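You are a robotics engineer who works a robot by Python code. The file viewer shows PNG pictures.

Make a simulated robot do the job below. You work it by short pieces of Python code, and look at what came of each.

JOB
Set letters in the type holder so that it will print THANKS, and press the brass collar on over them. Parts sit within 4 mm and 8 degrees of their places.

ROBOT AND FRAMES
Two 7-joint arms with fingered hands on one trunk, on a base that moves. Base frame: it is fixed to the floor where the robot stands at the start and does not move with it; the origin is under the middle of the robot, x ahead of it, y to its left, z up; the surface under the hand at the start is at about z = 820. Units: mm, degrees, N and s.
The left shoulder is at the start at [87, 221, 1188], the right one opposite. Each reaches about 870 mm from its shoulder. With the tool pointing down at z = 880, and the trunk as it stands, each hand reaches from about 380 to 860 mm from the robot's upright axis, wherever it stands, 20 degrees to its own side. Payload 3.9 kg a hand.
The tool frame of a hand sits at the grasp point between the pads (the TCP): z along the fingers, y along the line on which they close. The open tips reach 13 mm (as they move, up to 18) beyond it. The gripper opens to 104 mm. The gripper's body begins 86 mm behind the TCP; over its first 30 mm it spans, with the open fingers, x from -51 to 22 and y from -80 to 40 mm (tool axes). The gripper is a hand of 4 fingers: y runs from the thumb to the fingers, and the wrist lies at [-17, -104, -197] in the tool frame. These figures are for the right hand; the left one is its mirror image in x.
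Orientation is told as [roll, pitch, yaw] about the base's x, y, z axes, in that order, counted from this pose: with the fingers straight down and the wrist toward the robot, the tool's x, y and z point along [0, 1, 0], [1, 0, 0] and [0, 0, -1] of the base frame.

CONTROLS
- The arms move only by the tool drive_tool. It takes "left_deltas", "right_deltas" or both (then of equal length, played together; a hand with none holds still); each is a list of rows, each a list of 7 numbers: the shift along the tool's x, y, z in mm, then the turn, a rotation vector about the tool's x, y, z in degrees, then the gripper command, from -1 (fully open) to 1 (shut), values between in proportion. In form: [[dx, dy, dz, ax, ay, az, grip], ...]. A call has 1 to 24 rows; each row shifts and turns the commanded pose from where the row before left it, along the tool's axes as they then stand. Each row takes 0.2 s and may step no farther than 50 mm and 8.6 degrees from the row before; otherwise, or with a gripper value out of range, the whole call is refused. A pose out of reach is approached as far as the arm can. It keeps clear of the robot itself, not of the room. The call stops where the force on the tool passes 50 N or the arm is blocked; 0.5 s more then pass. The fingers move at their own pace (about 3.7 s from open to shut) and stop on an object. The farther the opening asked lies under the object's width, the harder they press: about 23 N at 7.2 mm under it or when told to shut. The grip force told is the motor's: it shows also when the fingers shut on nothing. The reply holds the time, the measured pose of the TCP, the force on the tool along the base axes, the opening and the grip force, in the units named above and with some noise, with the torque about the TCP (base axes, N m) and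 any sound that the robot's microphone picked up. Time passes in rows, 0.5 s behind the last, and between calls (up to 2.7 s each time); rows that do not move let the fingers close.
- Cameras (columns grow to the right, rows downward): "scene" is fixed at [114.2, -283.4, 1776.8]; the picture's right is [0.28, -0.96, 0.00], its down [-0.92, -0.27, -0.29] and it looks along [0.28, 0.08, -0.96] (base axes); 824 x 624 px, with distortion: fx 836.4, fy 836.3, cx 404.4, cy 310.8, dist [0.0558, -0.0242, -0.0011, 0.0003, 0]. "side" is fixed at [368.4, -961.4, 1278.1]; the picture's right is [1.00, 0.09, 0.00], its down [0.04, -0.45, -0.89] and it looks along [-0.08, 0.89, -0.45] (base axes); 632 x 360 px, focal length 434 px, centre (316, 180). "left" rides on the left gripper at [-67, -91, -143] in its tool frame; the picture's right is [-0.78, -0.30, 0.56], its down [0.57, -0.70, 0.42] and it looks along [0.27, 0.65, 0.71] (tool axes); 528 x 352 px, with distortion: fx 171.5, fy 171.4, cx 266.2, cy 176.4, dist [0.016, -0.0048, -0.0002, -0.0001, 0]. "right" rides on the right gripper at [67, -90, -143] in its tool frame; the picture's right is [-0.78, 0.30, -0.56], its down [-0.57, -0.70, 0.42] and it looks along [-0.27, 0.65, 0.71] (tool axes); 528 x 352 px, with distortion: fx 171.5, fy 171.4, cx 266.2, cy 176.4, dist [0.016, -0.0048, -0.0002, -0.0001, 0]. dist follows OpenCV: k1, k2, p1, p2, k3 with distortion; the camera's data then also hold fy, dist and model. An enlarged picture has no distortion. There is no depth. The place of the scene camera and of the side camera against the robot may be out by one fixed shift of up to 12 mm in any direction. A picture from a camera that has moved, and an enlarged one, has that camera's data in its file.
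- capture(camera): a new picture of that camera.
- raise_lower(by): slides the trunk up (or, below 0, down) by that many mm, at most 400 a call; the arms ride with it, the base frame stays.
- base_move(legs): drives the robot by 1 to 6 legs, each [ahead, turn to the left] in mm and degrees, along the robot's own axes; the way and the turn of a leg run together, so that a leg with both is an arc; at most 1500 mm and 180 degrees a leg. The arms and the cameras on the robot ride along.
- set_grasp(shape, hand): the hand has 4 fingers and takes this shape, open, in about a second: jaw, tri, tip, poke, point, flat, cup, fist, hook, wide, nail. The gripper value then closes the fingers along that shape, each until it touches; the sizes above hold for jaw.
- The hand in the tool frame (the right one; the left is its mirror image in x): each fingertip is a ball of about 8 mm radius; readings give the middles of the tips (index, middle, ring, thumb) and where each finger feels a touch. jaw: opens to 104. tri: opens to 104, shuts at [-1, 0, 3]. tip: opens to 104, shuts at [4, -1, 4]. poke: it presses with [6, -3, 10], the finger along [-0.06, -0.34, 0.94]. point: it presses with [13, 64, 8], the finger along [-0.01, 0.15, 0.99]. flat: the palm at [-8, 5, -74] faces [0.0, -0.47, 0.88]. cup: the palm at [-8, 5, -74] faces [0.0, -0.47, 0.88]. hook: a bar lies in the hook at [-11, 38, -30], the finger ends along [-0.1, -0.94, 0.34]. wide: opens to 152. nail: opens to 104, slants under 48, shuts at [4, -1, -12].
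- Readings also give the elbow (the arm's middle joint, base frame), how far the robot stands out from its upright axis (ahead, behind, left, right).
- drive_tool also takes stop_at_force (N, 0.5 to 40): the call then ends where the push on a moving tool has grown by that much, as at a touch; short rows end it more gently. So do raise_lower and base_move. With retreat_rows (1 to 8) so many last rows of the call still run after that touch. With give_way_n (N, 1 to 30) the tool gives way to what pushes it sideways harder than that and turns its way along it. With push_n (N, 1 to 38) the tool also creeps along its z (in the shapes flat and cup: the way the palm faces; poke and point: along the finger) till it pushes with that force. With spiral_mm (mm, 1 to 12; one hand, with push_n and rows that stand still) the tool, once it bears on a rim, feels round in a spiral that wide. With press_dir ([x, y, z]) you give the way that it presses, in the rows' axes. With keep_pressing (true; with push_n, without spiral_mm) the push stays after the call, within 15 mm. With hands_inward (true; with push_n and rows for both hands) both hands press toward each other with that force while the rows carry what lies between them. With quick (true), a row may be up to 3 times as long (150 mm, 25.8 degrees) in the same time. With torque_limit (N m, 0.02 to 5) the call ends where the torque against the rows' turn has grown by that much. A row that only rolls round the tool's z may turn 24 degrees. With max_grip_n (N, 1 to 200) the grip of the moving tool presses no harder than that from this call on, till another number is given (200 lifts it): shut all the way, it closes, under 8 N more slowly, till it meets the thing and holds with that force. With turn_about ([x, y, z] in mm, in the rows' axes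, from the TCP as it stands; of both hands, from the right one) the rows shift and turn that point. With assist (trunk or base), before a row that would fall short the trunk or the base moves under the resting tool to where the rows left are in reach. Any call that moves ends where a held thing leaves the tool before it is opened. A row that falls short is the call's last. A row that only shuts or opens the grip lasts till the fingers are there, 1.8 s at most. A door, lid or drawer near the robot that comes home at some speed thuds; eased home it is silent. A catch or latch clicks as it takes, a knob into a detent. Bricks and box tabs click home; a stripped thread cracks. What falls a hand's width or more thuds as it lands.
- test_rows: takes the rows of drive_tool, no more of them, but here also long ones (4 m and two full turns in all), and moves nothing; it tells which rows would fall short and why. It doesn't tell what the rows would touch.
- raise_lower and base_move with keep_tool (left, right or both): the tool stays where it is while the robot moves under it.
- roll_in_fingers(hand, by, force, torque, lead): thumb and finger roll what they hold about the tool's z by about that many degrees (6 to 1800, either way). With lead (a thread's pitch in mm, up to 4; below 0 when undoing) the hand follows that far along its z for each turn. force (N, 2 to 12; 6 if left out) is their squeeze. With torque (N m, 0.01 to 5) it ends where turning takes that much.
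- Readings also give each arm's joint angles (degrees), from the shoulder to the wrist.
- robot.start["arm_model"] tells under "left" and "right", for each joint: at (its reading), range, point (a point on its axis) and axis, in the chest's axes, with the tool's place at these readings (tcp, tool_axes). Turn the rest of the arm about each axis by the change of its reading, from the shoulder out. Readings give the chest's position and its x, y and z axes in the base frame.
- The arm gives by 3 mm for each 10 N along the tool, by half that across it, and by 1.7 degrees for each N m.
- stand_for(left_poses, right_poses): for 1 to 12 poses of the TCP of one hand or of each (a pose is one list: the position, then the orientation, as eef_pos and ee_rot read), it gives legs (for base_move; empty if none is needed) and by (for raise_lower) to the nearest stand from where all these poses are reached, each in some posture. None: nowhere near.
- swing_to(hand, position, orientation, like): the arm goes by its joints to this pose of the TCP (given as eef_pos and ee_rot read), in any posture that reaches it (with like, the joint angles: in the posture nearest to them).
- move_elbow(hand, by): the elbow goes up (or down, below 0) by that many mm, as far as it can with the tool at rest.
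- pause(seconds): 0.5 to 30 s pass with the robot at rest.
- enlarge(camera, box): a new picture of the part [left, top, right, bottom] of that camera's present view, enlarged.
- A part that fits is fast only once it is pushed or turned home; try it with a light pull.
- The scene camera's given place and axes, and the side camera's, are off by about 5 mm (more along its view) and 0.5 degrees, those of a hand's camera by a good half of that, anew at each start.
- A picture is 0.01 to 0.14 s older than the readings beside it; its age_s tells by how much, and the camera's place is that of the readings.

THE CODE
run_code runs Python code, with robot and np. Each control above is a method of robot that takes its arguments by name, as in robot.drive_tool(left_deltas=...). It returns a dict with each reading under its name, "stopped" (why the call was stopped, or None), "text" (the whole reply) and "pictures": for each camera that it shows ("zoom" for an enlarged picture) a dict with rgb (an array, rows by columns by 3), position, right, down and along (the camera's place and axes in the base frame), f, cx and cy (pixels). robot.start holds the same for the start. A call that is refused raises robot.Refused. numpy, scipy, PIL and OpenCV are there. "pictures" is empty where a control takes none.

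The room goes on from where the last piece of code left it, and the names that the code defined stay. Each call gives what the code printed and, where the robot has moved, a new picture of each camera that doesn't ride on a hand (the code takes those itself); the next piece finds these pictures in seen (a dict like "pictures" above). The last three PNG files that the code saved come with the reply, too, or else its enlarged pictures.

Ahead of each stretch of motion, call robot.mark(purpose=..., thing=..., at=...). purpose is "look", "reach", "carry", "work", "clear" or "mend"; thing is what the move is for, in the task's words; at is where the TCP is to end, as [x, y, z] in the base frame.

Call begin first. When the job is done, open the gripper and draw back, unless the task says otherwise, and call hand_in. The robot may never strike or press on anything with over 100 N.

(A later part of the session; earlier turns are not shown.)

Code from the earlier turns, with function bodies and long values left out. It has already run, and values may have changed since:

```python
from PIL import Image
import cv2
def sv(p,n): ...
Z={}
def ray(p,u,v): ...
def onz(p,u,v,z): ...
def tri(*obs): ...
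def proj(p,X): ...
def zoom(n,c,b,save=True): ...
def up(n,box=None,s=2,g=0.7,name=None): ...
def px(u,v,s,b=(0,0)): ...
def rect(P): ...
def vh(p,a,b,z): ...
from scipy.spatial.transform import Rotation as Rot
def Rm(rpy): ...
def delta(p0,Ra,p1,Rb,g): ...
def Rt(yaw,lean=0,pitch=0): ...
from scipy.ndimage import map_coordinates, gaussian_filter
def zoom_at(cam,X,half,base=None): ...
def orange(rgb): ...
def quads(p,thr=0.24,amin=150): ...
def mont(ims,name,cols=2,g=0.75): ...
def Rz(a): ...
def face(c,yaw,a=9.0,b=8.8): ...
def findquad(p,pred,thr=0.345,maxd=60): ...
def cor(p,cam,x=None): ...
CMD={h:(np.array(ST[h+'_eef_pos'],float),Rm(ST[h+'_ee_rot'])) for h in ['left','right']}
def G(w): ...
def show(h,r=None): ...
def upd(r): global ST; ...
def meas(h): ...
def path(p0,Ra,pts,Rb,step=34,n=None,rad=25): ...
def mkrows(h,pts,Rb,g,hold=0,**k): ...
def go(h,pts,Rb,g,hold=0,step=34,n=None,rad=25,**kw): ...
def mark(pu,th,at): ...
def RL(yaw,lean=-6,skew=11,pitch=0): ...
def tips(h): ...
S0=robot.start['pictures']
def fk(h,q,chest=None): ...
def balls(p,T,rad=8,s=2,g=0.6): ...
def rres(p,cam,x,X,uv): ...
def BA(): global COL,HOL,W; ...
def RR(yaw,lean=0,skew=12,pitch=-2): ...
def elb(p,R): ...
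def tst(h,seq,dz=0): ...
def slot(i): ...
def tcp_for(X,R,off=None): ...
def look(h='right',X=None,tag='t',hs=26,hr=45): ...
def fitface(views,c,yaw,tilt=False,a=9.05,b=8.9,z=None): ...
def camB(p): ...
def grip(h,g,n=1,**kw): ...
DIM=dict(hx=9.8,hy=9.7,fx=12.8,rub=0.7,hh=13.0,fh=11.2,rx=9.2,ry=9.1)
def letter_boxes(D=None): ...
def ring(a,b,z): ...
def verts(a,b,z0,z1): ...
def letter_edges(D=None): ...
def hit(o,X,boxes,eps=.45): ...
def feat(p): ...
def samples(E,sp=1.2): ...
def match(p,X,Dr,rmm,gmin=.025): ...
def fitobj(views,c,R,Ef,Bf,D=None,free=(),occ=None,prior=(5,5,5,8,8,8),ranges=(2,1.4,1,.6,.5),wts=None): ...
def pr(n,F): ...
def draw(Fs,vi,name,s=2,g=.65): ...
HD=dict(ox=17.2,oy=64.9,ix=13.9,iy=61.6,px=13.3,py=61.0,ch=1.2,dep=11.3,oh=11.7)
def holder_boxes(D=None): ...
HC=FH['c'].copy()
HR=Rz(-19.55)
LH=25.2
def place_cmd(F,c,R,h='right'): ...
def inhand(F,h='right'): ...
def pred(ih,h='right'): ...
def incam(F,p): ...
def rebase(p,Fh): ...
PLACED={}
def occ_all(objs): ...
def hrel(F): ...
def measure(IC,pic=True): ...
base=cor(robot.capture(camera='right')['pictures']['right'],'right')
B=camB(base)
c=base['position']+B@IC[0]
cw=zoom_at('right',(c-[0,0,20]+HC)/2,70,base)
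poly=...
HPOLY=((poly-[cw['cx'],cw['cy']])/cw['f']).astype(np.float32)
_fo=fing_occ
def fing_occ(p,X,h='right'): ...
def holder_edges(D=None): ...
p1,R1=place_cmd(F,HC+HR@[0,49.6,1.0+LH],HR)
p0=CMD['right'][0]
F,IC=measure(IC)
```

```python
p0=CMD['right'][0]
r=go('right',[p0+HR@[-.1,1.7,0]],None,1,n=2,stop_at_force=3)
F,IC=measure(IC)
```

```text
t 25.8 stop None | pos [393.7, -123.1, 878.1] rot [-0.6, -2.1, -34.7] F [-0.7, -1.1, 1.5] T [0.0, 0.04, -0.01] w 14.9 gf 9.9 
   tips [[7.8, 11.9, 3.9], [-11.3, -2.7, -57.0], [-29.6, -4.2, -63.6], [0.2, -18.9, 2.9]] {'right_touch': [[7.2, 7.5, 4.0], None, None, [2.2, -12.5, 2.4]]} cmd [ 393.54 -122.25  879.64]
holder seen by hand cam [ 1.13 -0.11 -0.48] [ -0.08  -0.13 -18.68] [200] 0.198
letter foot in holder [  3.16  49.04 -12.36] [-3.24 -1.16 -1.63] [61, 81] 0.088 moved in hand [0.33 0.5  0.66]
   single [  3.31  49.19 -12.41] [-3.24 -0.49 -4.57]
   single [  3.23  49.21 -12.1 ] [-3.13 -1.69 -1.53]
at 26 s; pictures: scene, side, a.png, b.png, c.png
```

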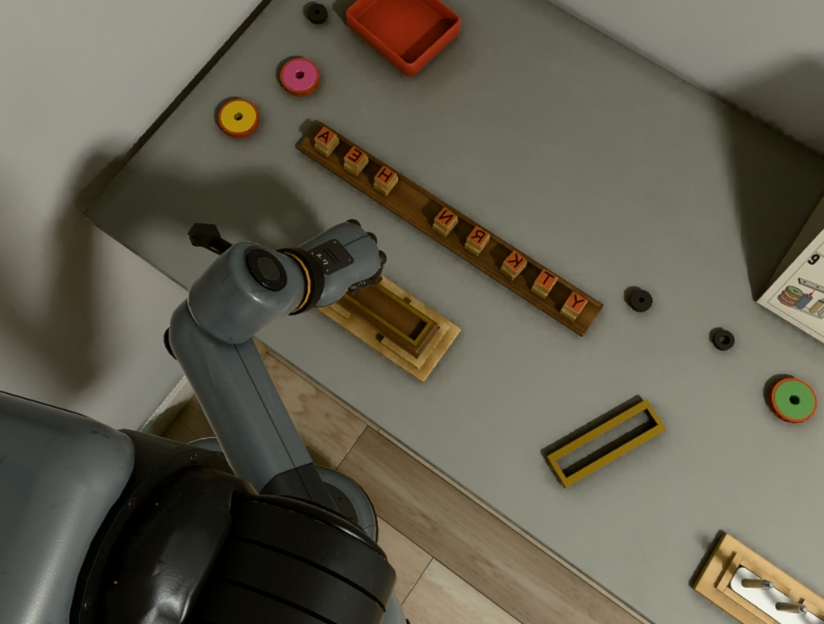

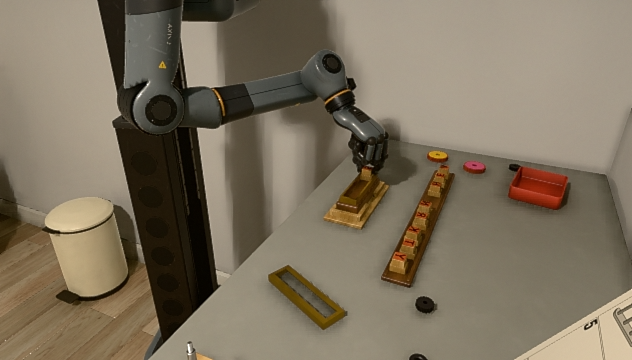

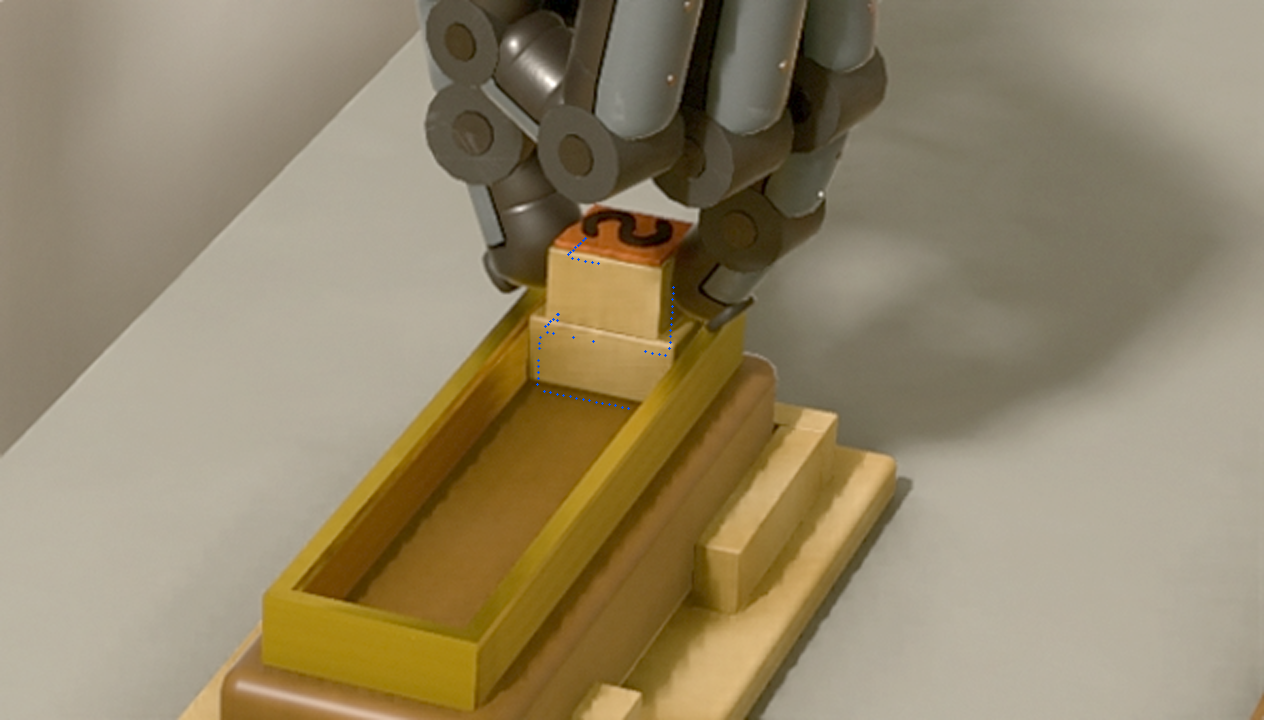

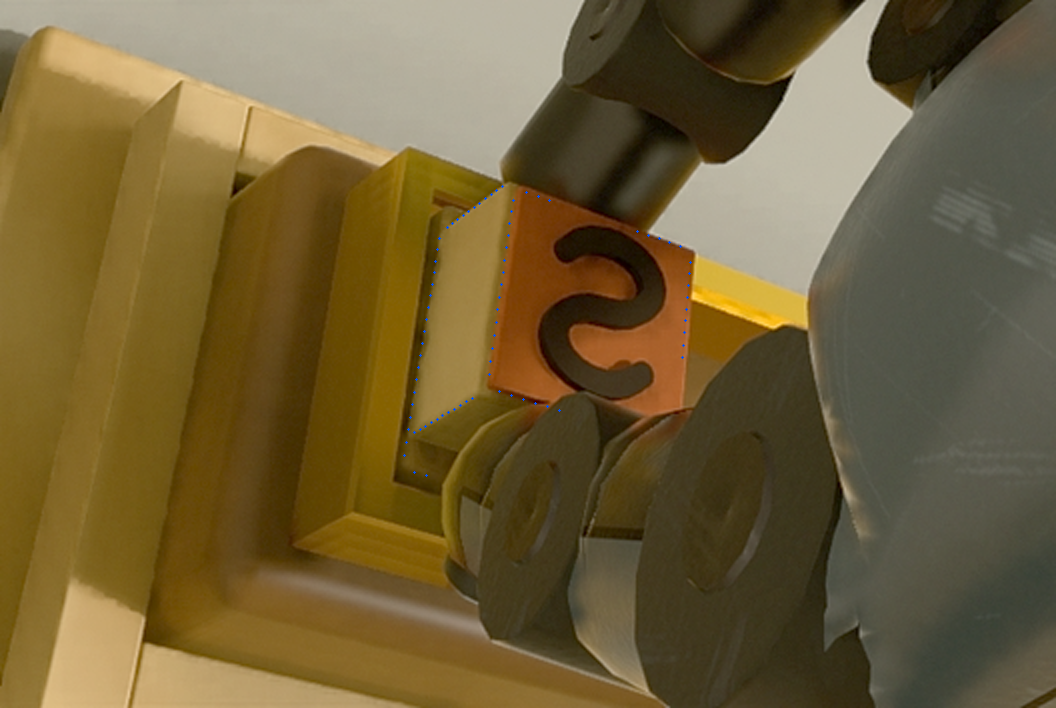

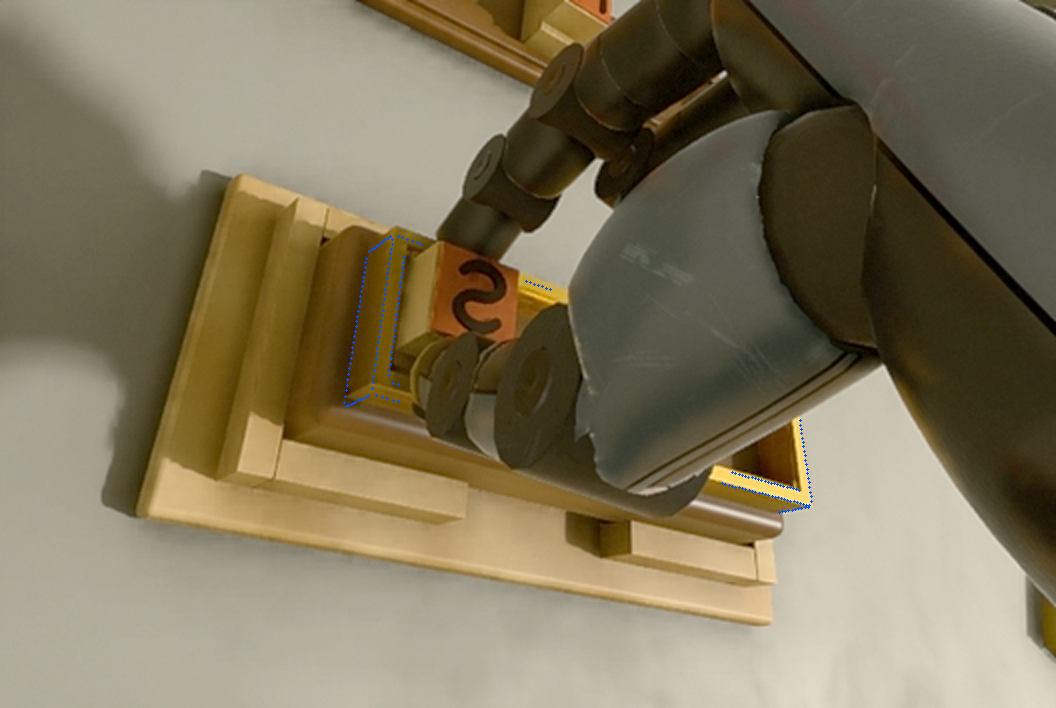

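```python
def coarse(p,c,R,Ef,Bf,D,occ=None,rng=4,st=.4):
    E=Ef(D);I,T=samples(E);Xo=E[I,0]*(1-T)+E[I,1]*T;Do=E[I,1]-E[I,0];X=c+Xo@R.T
    vis=~hit(R.T@(p['position']-c),Xo,Bf(D))
    if occ: vis&=~occ(p,X)
    X=X[vis];Dr=(Do@R.T)[vis];Dr/=np.linalg.norm(Dr,axis=1)[:,None]
    uv=proj(p,X);t=proj(p,X+Dr*.5)-uv;wl=np.linalg.norm(t,axis=1);t/=wl[:,None];n=np.c_[-t[:,1],t[:,0]]
    Fe=feat(p);gx=gaussian_filter(Fe,(1,1,0),order=(0,1,0));gy=gaussian_filter(Fe,(1,1,0),order=(1,0,0));H,Wd=Fe.shape[:2]
    d=np.median(X,0)-p['position'];d/=np.linalg.norm(d);a=np.cross(d,p['down']);a/=np.linalg.norm(a);b=np.cross(d,a);best=(-1,None)
    for i in np.arange(-rng,rng+.01,st):
        for j in np.arange(-rng,rng+.01,st):
            q=np.round(proj(p,X+a*i+b*j)).astype(int);ok=(q[:,0]>=0)&(q[:,1]>=0)&(q[:,0]<Wd)&(q[:,1]<H);q=q[ok]
            g=np.linalg.norm(gx[q[:,1],q[:,0]]*n[ok,:1]+gy[q[:,1],q[:,0]]*n[ok,1:],axis=1);s=(np.minimum(g,.12)*wl[ok]).sum()
            if s>best[0]: best=(s,a*i+b*j)
    return c+best[1]
def measure(IC,pic=True):
    base=cor(robot.capture(camera='right')['pictures']['right'],'right');B=camB(base);c=base['position']+B@IC[0];R=B@IC[1]
    cs=cor(zoom_at('side',c-[0,0,20],28,cor(S0['side'],'side')),'side');cr=cor(zoom_at('right',c-[0,0,12],30,base),'right');cw=cor(zoom_at('right',(c-[0,0,20]+HC)/2,70,base),'right')
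    c=coarse(cr,c,R,letter_edges,letter_boxes,DIM,fing_occ,rng=2.4,st=.3);ic0=B.T@(c-base['position'])
    oh=occ_all([(c,R)]+list(PLACED.values()))
    Fh=fitobj([cw],coarse(cw,HC+[1,-1,-1],HR,holder_edges,holder_boxes,HD,oh),HR,holder_edges,holder_boxes,HD,occ=oh,prior=(1,1,1,.1,.1,.1),ranges=(1,.6,.5))
    print('holder seen by hand cam',HR.T@(Fh['c']-HC),Fh['e'],Fh['n'],Fh['med'])
    cr=rebase(cr,Fh);B=camB(cr);c=cr['position']+B@ic0;R=B@IC[1]
    o1=occ_all(list(PLACED.values()))
    oc=lambda p,X:o1(p,X)|hit(HR.T@(p['position']-HC),(X-HC)@HR,holder_boxes(),eps=-.3)
    c2=coarse(cs,c,R,letter_edges,letter_boxes,DIM,oc,rng=3,st=.3)
    c,e=tri((cs,*proj(cs,c2)[0]),(cr,*proj(cr,c)[0]))
    F=fitobj([cs,cr],c,R,letter_edges,letter_boxes,DIM,occ=oc,ranges=(1.3,1.1,.9,.6,.5));print('letter foot in holder',*hrel(F),F['n'],F['med'],'gap',round(e[0]*2,2),'moved in hand',incam(F,cr)[0]-IC[0])
    for v in [cs,cr]: print('   single',*hrel(fitobj([v],F['c'],F['R'],letter_edges,letter_boxes,DIM,occ=oc,prior=(.5,.5,.5,8,8,8),ranges=(.8,.5))))
    if pic: draw([F],0,'a');draw([F],1,'b');draw([Fh],0,'c')
    return F,incam(F,cr)
def grasp_pose(k):
    c,y=W[k];return c+Rz(y+19.5)@[1.6,-5.2,-.4],RR(y,skew=15,pitch=-2)
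def fit_rack(k,c=None,pic=True):
    c=W[k][0]+[0,0,.3] if c is None else c;R=Rz(W[k][1])
    base=cor(robot.capture(camera='right')['pictures']['right'],'right')
    cs=cor(zoom_at('side',c-[0,0,5],24,cor(S0['side'],'side')),'side');cr=cor(zoom_at('right',c-[0,0,8],32,base),'right')
    c2=coarse(cr,c,R,letter_edges,letter_boxes,DIM,fing_occ)
    F=fitobj([cr],c2,R,letter_edges,letter_boxes,DIM,occ=fing_occ,prior=(.7,.7,.7,3,3,3),ranges=(1,.8,.5));pr(k,F)
    ic=incam(F,cr);print('in cam',ic[0],'at 173:',ic[0]/ic[0][2]*173)
    if pic: Image.fromarray(balls(cs,[])).save('a.png');draw([F],0,'b')
    return F,ic
def to_letter(prev,k):
    p0=CMD['right'][0];p1,R1=grasp_pose(k)
    mark('clear','letter '+prev,p0+[0,0,32]);grip('right',G(32))
    mark('reach','letter '+k,p1)
    return go('right',[p0+[0,0,40],[p1[0],p1[1],p0[2]+25],p1],R1,G(32),hold=1,step=32,rad=18)
print('S held in cam',IC[0]);crS=cor(Z['t_right'],'right')
r=to_letter('S','K')
def fit_placed(pic=True):
    global HC,HR
    a=cor(zoom_at('scene',HC+[0,0,5],52,cor(S0['scene'],'scene')),'scene');b=cor(zoom_at('side',HC+[0,0,3],28,cor(S0['side'],'side')),'side')
    oo=lambda objs:(lambda p,X:np.any([hit(R.T@(p['position']-c),(X-c)@R,letter_boxes(),eps=-.5) for c,R in objs]+[np.zeros(len(X),bool)],axis=0))
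    Fh=fitobj([a,b],HC,HR,holder_edges,holder_boxes,HD,occ=oo(list(PLACED.values())),prior=(2,2,.05,.02,.02,1),ranges=(1.2,.8,.5));print('holder moved',HR.T@(Fh['c']-HC),Fh['e'],Fh['n'],Fh['med'])
    HC=np.r_[Fh['c'][:2],HC[2]];HR=Rz(Fh['e'][2]);Fs=[Fh]
    for k,(c,R) in PLACED.items():
        o1=oo([v for j,v in PLACED.items() if j!=k]);oc=lambda p,X:o1(p,X)|hit(HR.T@(p['position']-HC),(X-HC)@HR,holder_boxes(),eps=-.3)
        F=fitobj([a,b],c,R,letter_edges,letter_boxes,DIM,occ=oc,prior=(1,1,1,1,1,2),ranges=(1.2,.8,.5));print(k,*hrel(F),F['n'],F['med']);Fs.append(F)
    if pic: draw(Fs,0,'c',s=1)
PLACED['S']=(HC+HR@[0,50.8,-11.3+LH],HR)
F,IC=fit_rack('K');fit_placed()
```

```text
S held in cam [ -4.57  35.21 177.2 ]
t 27.3 stop None | pos [394.5, -121.7, 878.6] rot [-0.5, -2.1, -34.7] F [-0.6, 0.3, -0.1] T [-0.01, 0.02, -0.02] w 31.8 gf 0.1 
   tips [[8.8, 23.2, 5.3], [-11.0, -4.3, -47.3], [-29.9, -6.8, -54.0], [-0.1, -24.8, 3.6]] {'left_mean force': [0.1, -0.15, 0.15], 'right_mean force': [-0.01, -0.22, 0.35]} cmd [ 393.54 -122.25  879.64]
t 30.5 stop None | pos [472.0, -312.6, 855.1] rot [0.5, -2.1, -42.2] F [-0.1, -0.7, 0.5] T [-0.03, 0.0, 0.05] w 32.3 gf 0.0 
   tips [[8.8, 23.2, 5.3], [-11.4, -4.6, -45.9], [-29.9, -6.8, -54.0], [-0.1, -24.8, 3.6]] {} cmd [ 473.24 -312.    854.5 ]
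K [ 473.13 -306.52  856.66] [  0.3    0.42 -26.92] [152] 0.079
in cam [ -5.58  34.97 175.43] at 173: [ -5.5   34.49 173.  ]
holder moved [0.25 0.35 0.01] [  0.02   0.   -19.81] [205, 362] 0.073
S [ -0.04  50.64 -11.51] [ 0.09  0.58 -0.56] [167, 160] 0.08
at 31 s; pictures: scene, side, a.png, b.png, c.png
```

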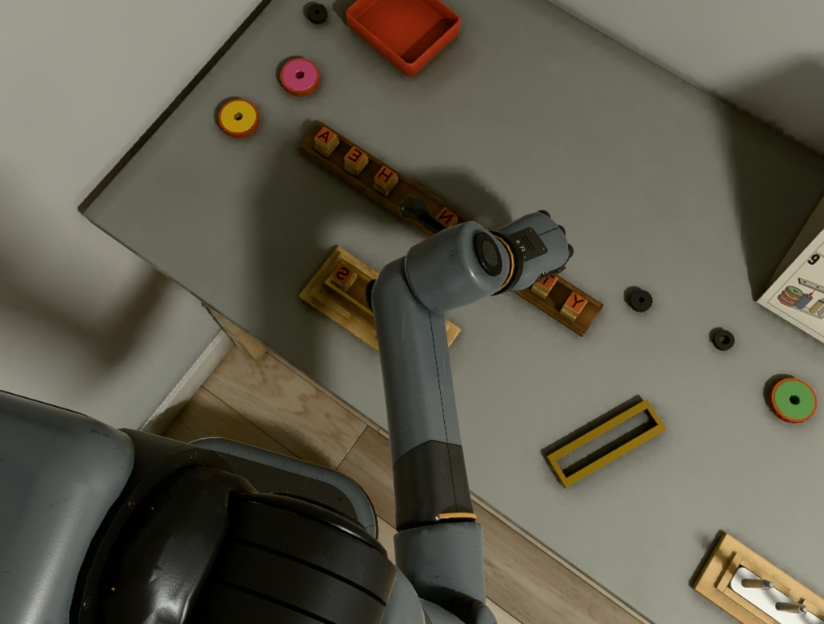

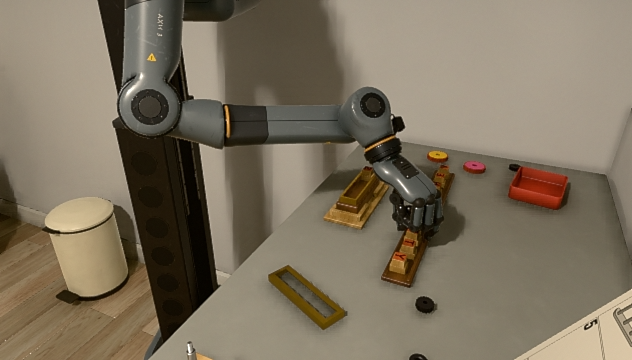

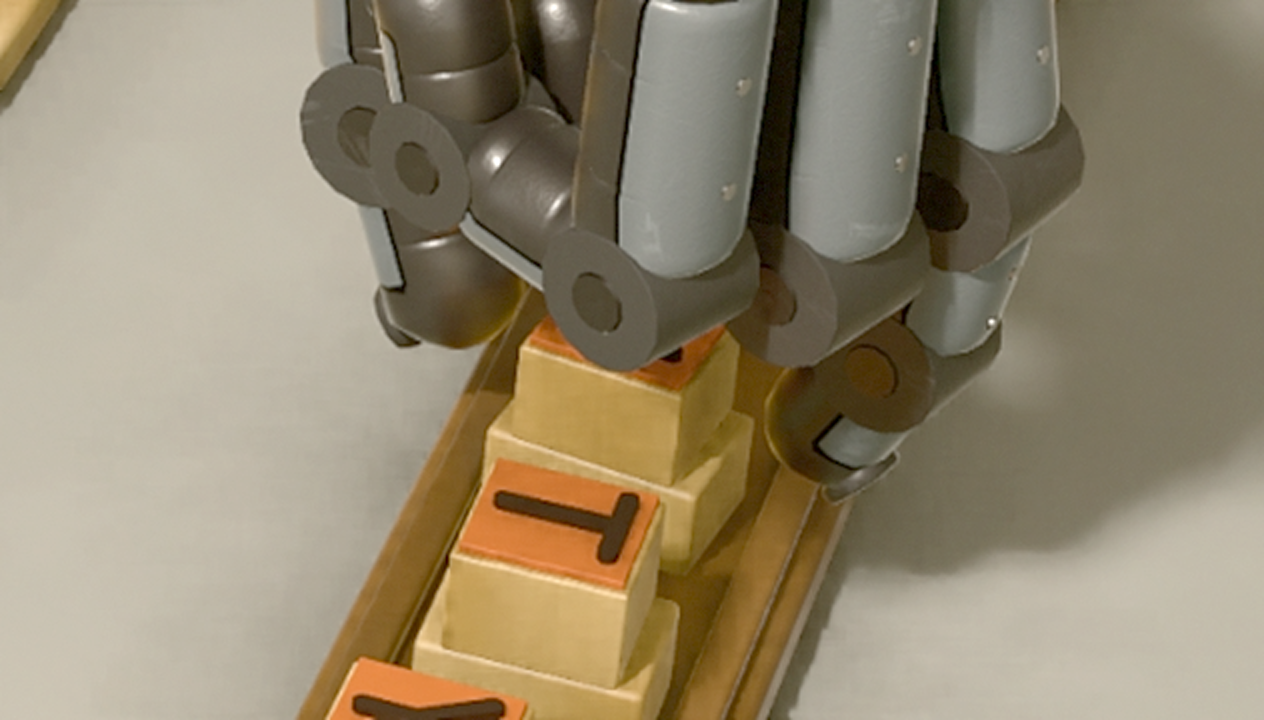

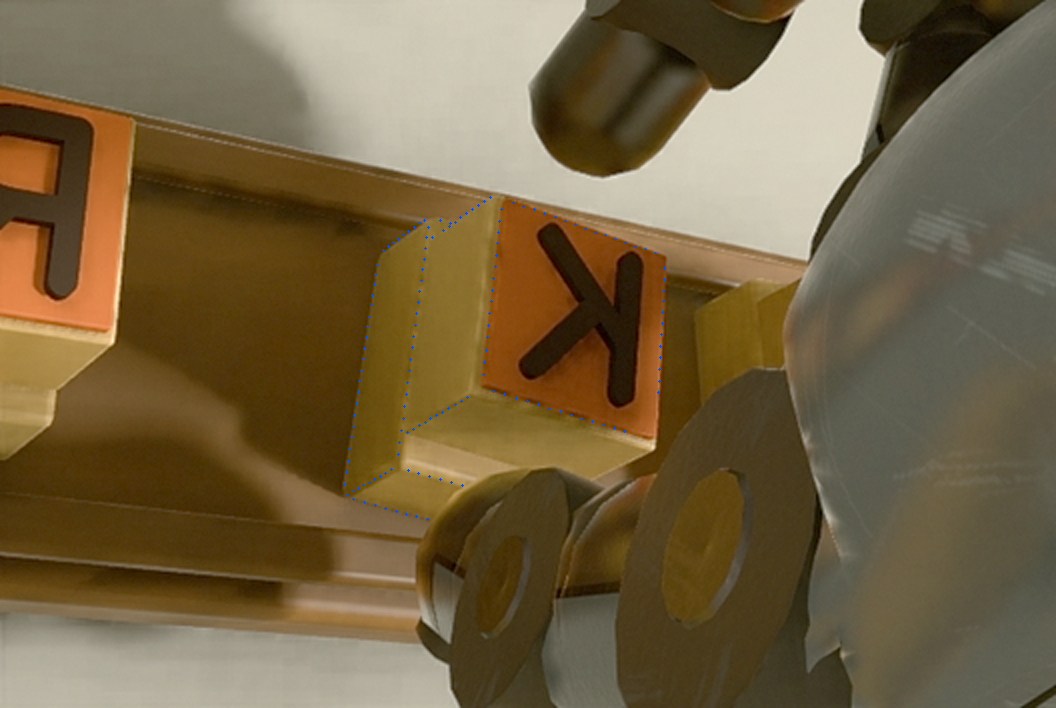

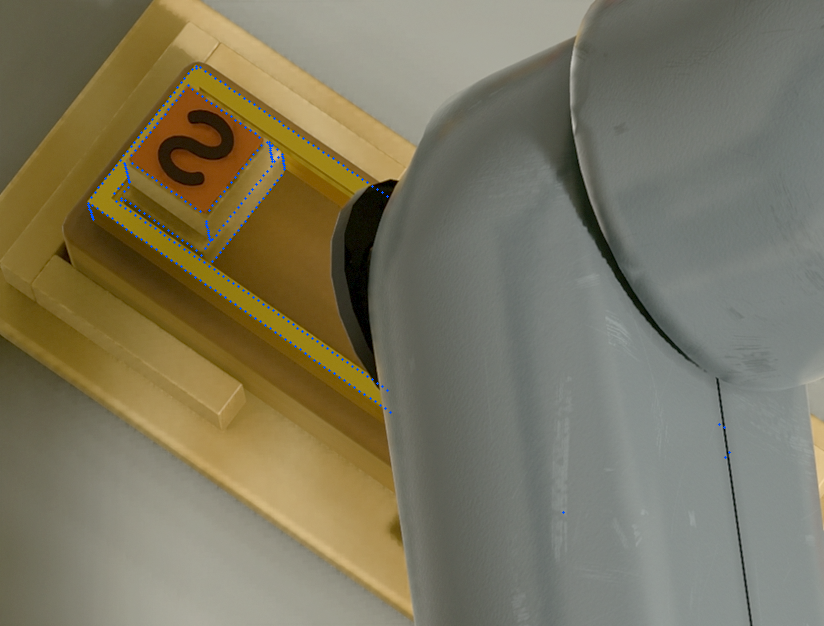

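```python
def pick_carry(k,y,z=4):
    global F,IC
    r=grip('right',1,max_grip_n=10)
    if not(12<r['right_width']<19 and r['right_finger_force']>6): print('odd grip');return
    F,IC=fit_rack(k,pic=False)
    Fn=dict(c=W[k][0]+[0,0,.8],R=Rz(W[k][1]))
    p1,R1=place_cmd(Fn,HC+HR@[0,y,z+LH],HR);p0=CMD['right'][0];zt=p1[2]-z+30
    mark('carry','letter '+k,p1-[0,0,z+11])
    r=go('right',[[p0[0],p0[1],zt],[p1[0],p1[1],zt],p1],R1,1,hold=2,step=28,rad=22)
    F,IC=measure(IC)
pick_carry('K',25.5)
```

```text
t 32.0 stop None | pos [471.9, -312.7, 855.1] rot [0.5, -2.1, -42.2] F [0.1, 0.0, 0.0] T [0.0, 0.0, 0.0] w 16.2 gf 9.9 
   tips [[9.1, 12.6, 3.7], [-11.4, -3.6, -51.1], [-30.0, -7.2, -59.4], [-0.4, -17.8, 1.5]] {'left_mean force': [0.11, 0.05, 0.08], 'right_mean force': [-0.13, 0.16, 0.32], 'right_touch': [[5.7, 7.2, 4.3], None, None, [1.3, -11.7, 2.9]]} cmd [ 473.24 -312.    854.5 ]
K [ 472.56 -307.34  856.37] [  0.27   0.62 -23.9 ] [139] 0.082
in cam [ -5.04  35.5  175.95] at 173: [ -4.96  34.9  173.  ]
t 35.4 stop None | pos [384.6, -147.4, 894.9] rot [0.6, -1.9, -34.6] F [-0.4, 0.2, 0.2] T [0.0, 0.01, 0.01] w 16.1 gf 9.6 
   tips [[9.1, 12.6, 3.7], [-11.2, -1.8, -57.2], [-30.2, -4.8, -63.5], [-0.4, -17.8, 1.5]] {'left_mean force': [0.03, 0.01, -0.07], 'right_mean force': [-0.18, 0.21, -0.4], 'right_touch': [[6.2, 7.7, 4.3], None, None, [1.3, -11.8, 3.3]]} cmd [ 385.44 -147.5   895.85]
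holder seen by hand cam [ 0.84 -0.33 -0.99] [ -0.02  -0.   -19.83] [162] 0.113
letter foot in holder [ 0.07 24.38  3.73] [0.11 0.86 4.03] [134, 132] 0.079 gap 0.07 moved in hand [-0.3   0.41  1.98]
   single [ 0.11 24.41  3.71] [0.41 0.75 3.86]
   single [-0.19 24.58  4.21] [0.12 1.39 4.26]
at 35 s; pictures: scene, side, a.png, b.png, c.png
```

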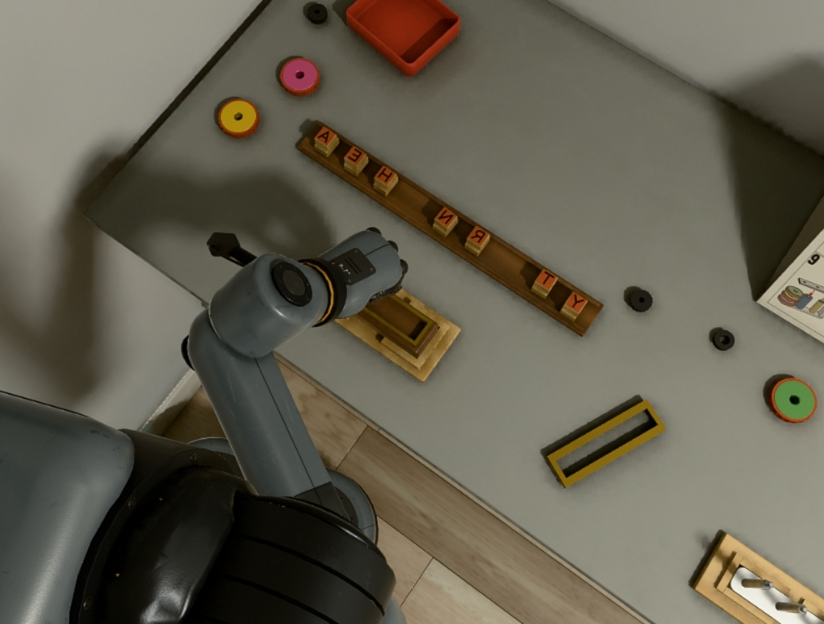

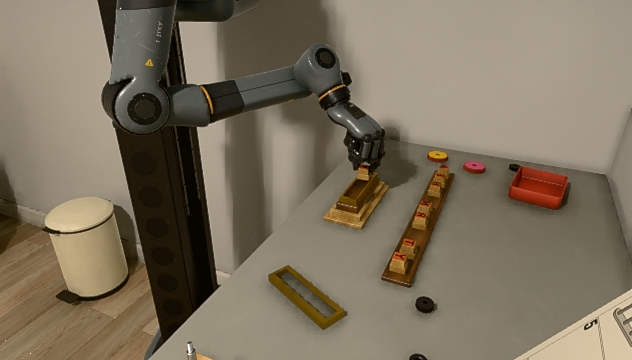

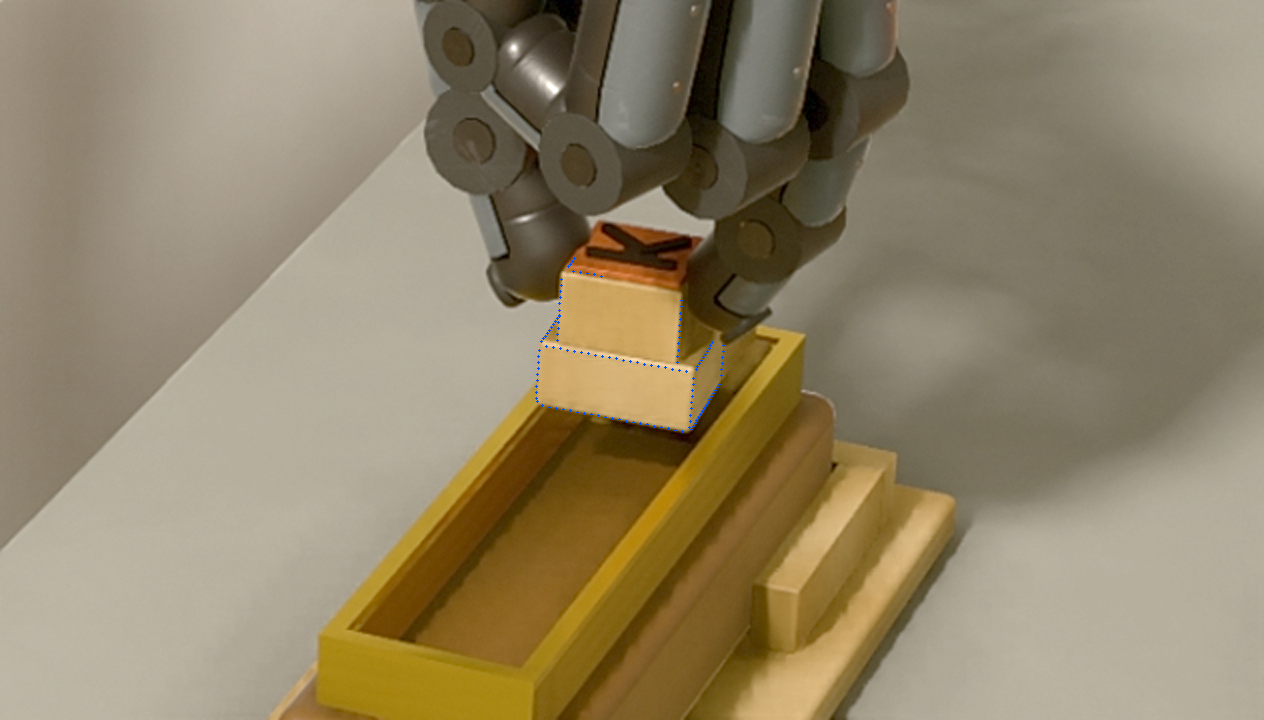

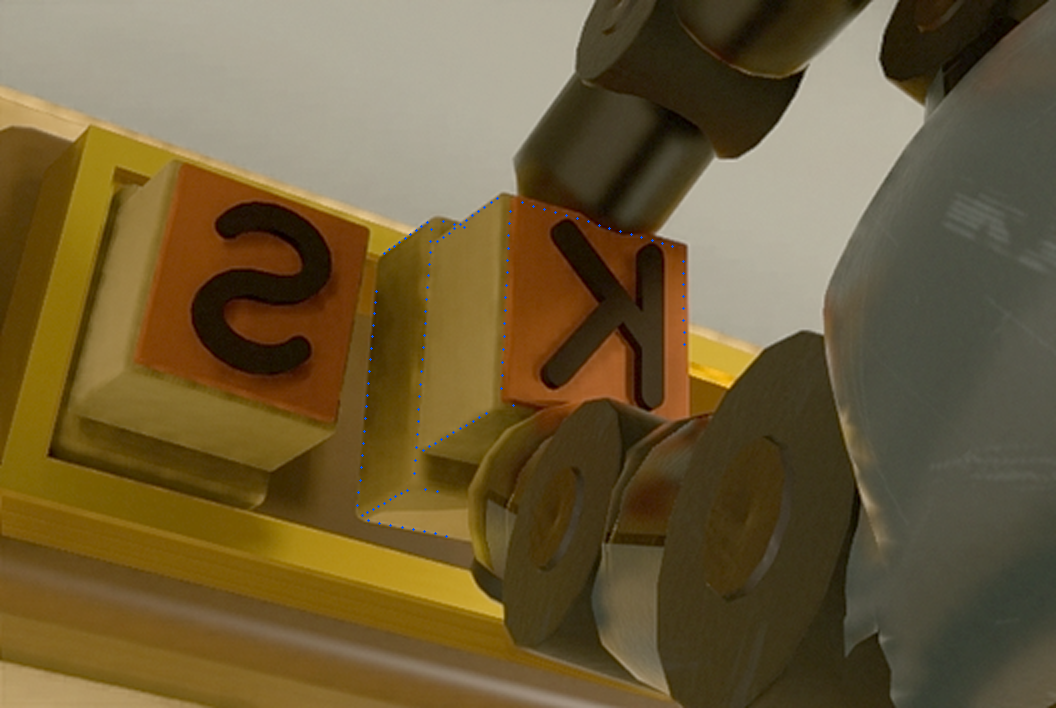

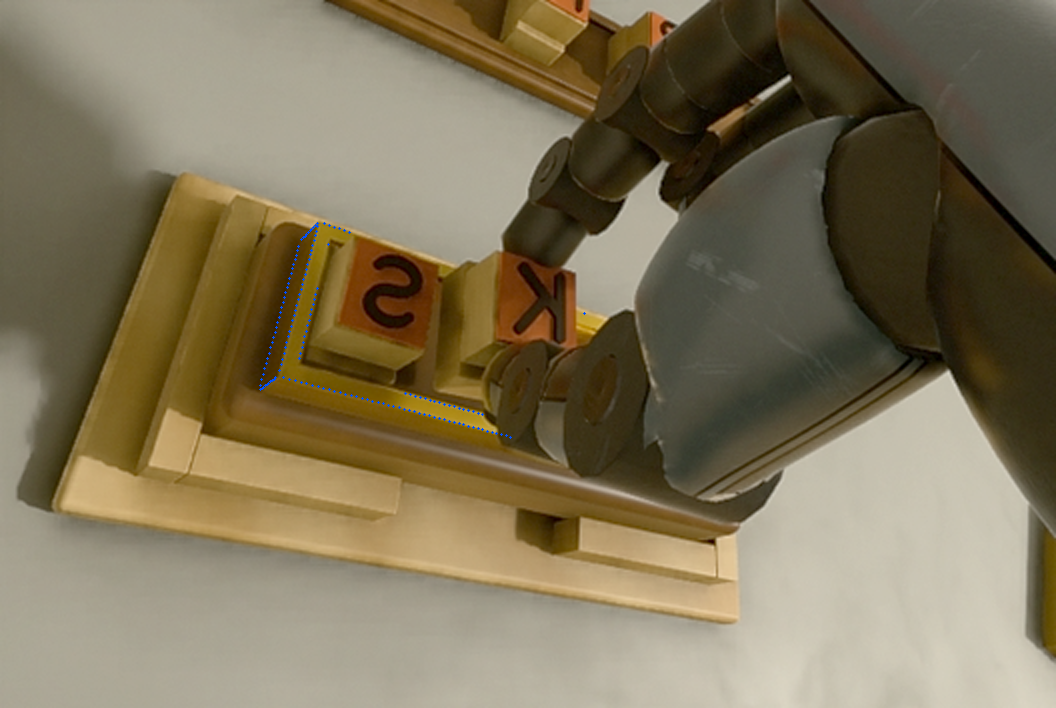

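```python
def through(wps,g=1,hold=0,h='right',Fo=None,height=None,**kw):
    Fo=Fo or F;height=LH if height is None else height
    p,R=CMD[h];rows=[];rv=Rot.from_matrix(HR@Fo['R'].T).as_rotvec()
    for w in wps:
        fr=w[3] if len(w)>3 else 1;Q=Rot.from_rotvec(rv*fr).as_matrix()@Fo['R']
        q,Qh=place_cmd(Fo,HC+HR@np.array(w[:3],float)+Q@[0,0,height],Q,h);rows.append(delta(p,R,q,Qh,g));p,R=q,Qh
    r=robot.drive_tool(**{h+'_deltas':rows+[[0,0,0,0,0,0,g]]*hold},**kw);upd(r);CMD[h]=(p,R)
    if r['stopped']: CMD[h]=meas(h)
    show(h);return r
def insert(y):
    global F,IC
    a=hrel(F)[0]
    r=through([(a[0]*.3,(a[1]+y-2.5)/2,(a[2]+1.5)/2,.7),(0,y-2.5,1.2),(0,y-2,-1.2),(0,y-1.7,-4.5),(0,y-1.2,-8),(0,y-.2,-10),(0,y+.9,-10.5)],stop_at_force=4)
    F,IC=measure(IC)
insert(30.8)
```

```text
t 37.1 stop stopped in row 6 (right hand): the force on the tool changed by as much as was asked; the commanded pose now lies on the row's line, as far along as the tool got | pos [385.9, -144.0, 888.3] rot [0.7, -2.7, -38.8] F [-0.7, 1.3, -0.1] T [0.02, 0.06, 0.01] w 17.6 gf 9.9 
   tips [[7.9, 12.2, 3.0], [-11.2, -1.8, -57.2], [-30.2, -4.8, -63.5], [0.8, -17.8, 2.3]] {'right_touch': [[6.1, 6.6, 2.8], None, None, [1.8, -13.1, 2.4]]} cmd [ 385.9 -144.   888.3]
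holder seen by hand cam [ 0.51 -0.91 -1.06] [ -0.03   0.01 -19.78] [127] 0.086
letter foot in holder [ 0.58 28.8  -3.  ] [-1.54 -3.26 -0.76] [105, 60] 0.082 gap 0.14 moved in hand [-0.13  0.01 -1.  ]
   single [ 0.9  27.74 -2.92] [-3.79 -3.82 -0.97]
   single [ 0.34 29.16 -2.94] [-0.83 -2.66 -0.84]
at 37 s; pictures: scene, side, a.png, b.png, c.png
```

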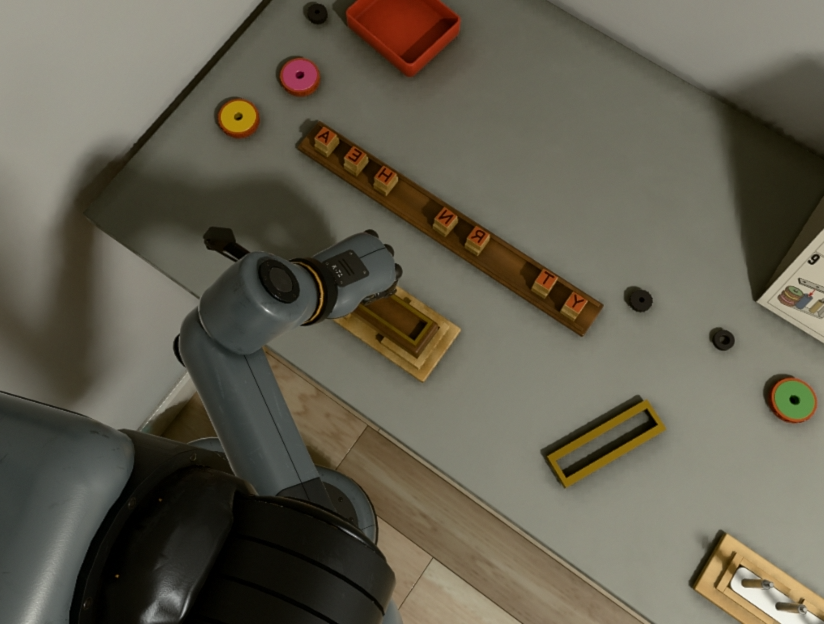

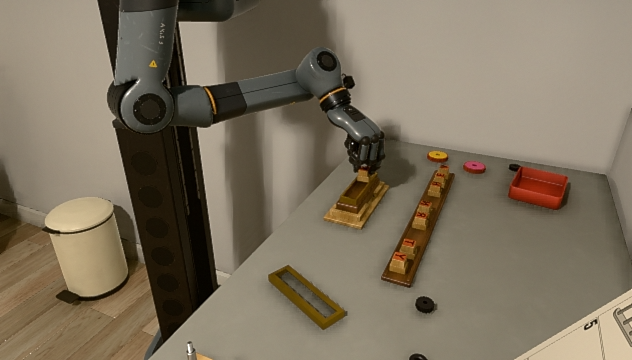

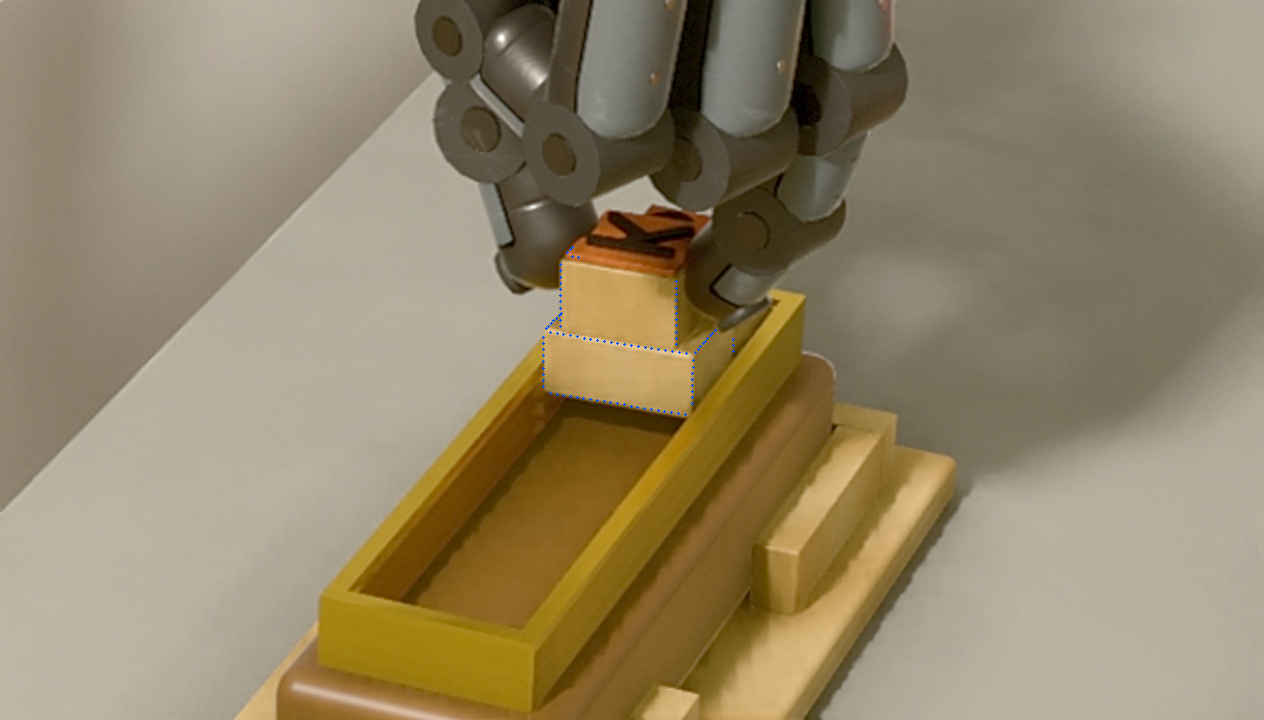

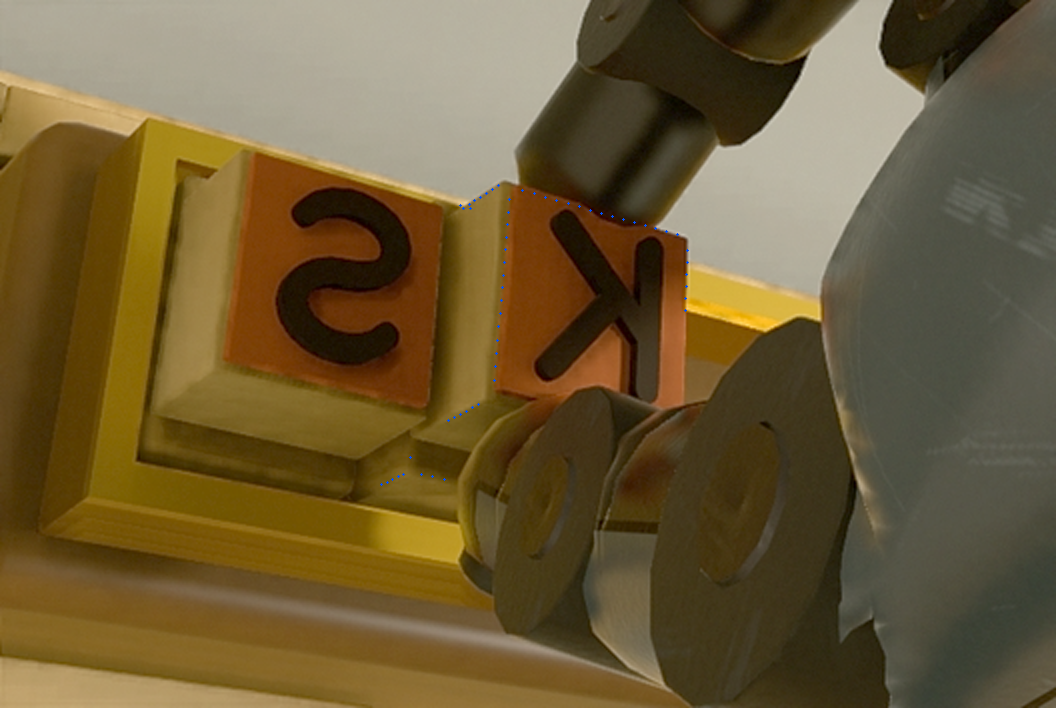

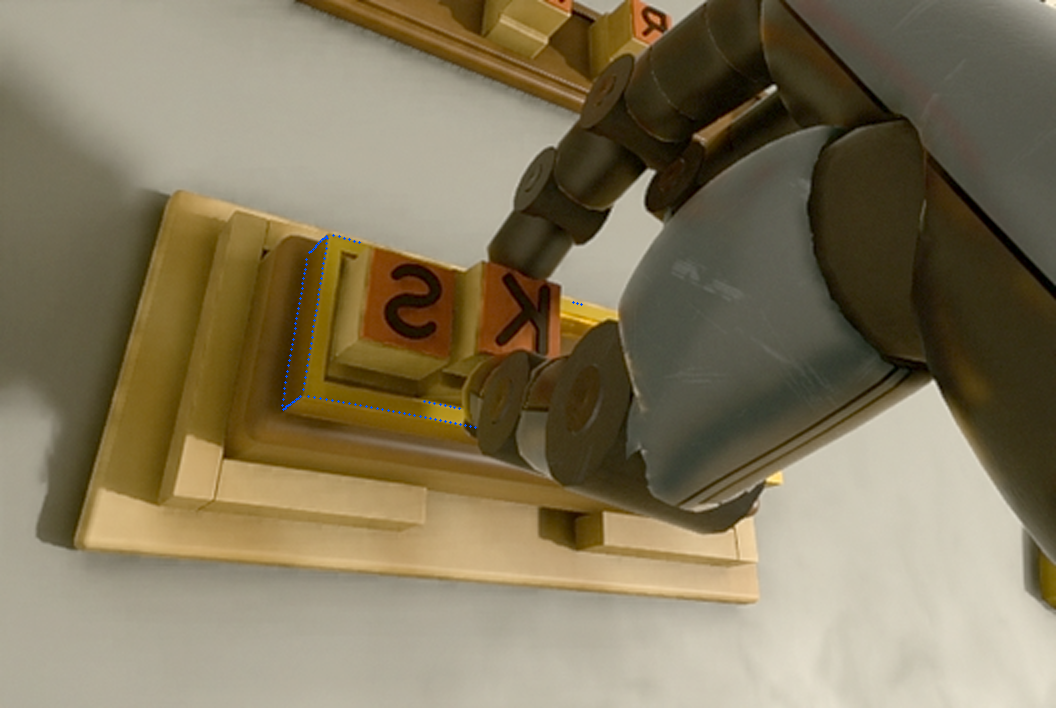

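```python
y=30.8
r=through([(0.1,y-2,-3.2,.8),(0,y-1.8,-5,.85),(0,y-1.5,-7.5,.85),(0,y-1,-9.3,.85),(0,y-.1,-10.1,.85),(0,y+.8,-10.4,.85)],stop_at_force=5)
F,IC=measure(IC)
```

```text
t 38.7 stop None | pos [386.3, -143.2, 879.5] rot [1.1, 0.3, -38.2] F [0.4, 0.0, 0.1] T [-0.01, 0.0, 0.01] w 17.6 gf 10.2 
   tips [[7.9, 12.2, 3.0], [-11.2, -1.8, -57.2], [-30.2, -4.8, -63.5], [0.8, -17.8, 2.3]] {'right_touch': [[6.0, 6.4, 2.5], None, None, [2.0, -11.9, 2.7]]} cmd [ 387.23 -142.05  880.68]
holder seen by hand cam [ 1.74 -2.59 -1.14] [ -0.01  -0.02 -19.75] [160] 0.069
letter foot in holder [ -0.97  30.37 -12.34] [-6.07 -0.22 -0.05] [68, 20] 0.077 gap 0.15 moved in hand [-0.24  1.25  1.17]
   single [ -1.12  30.17 -12.31] [-6.4  -0.01  0.68]
   single [  0.82  30.23 -12.19] [-6.73 -3.46  2.85]
at 39 s; pictures: scene, side, a.png, b.png, c.png
```

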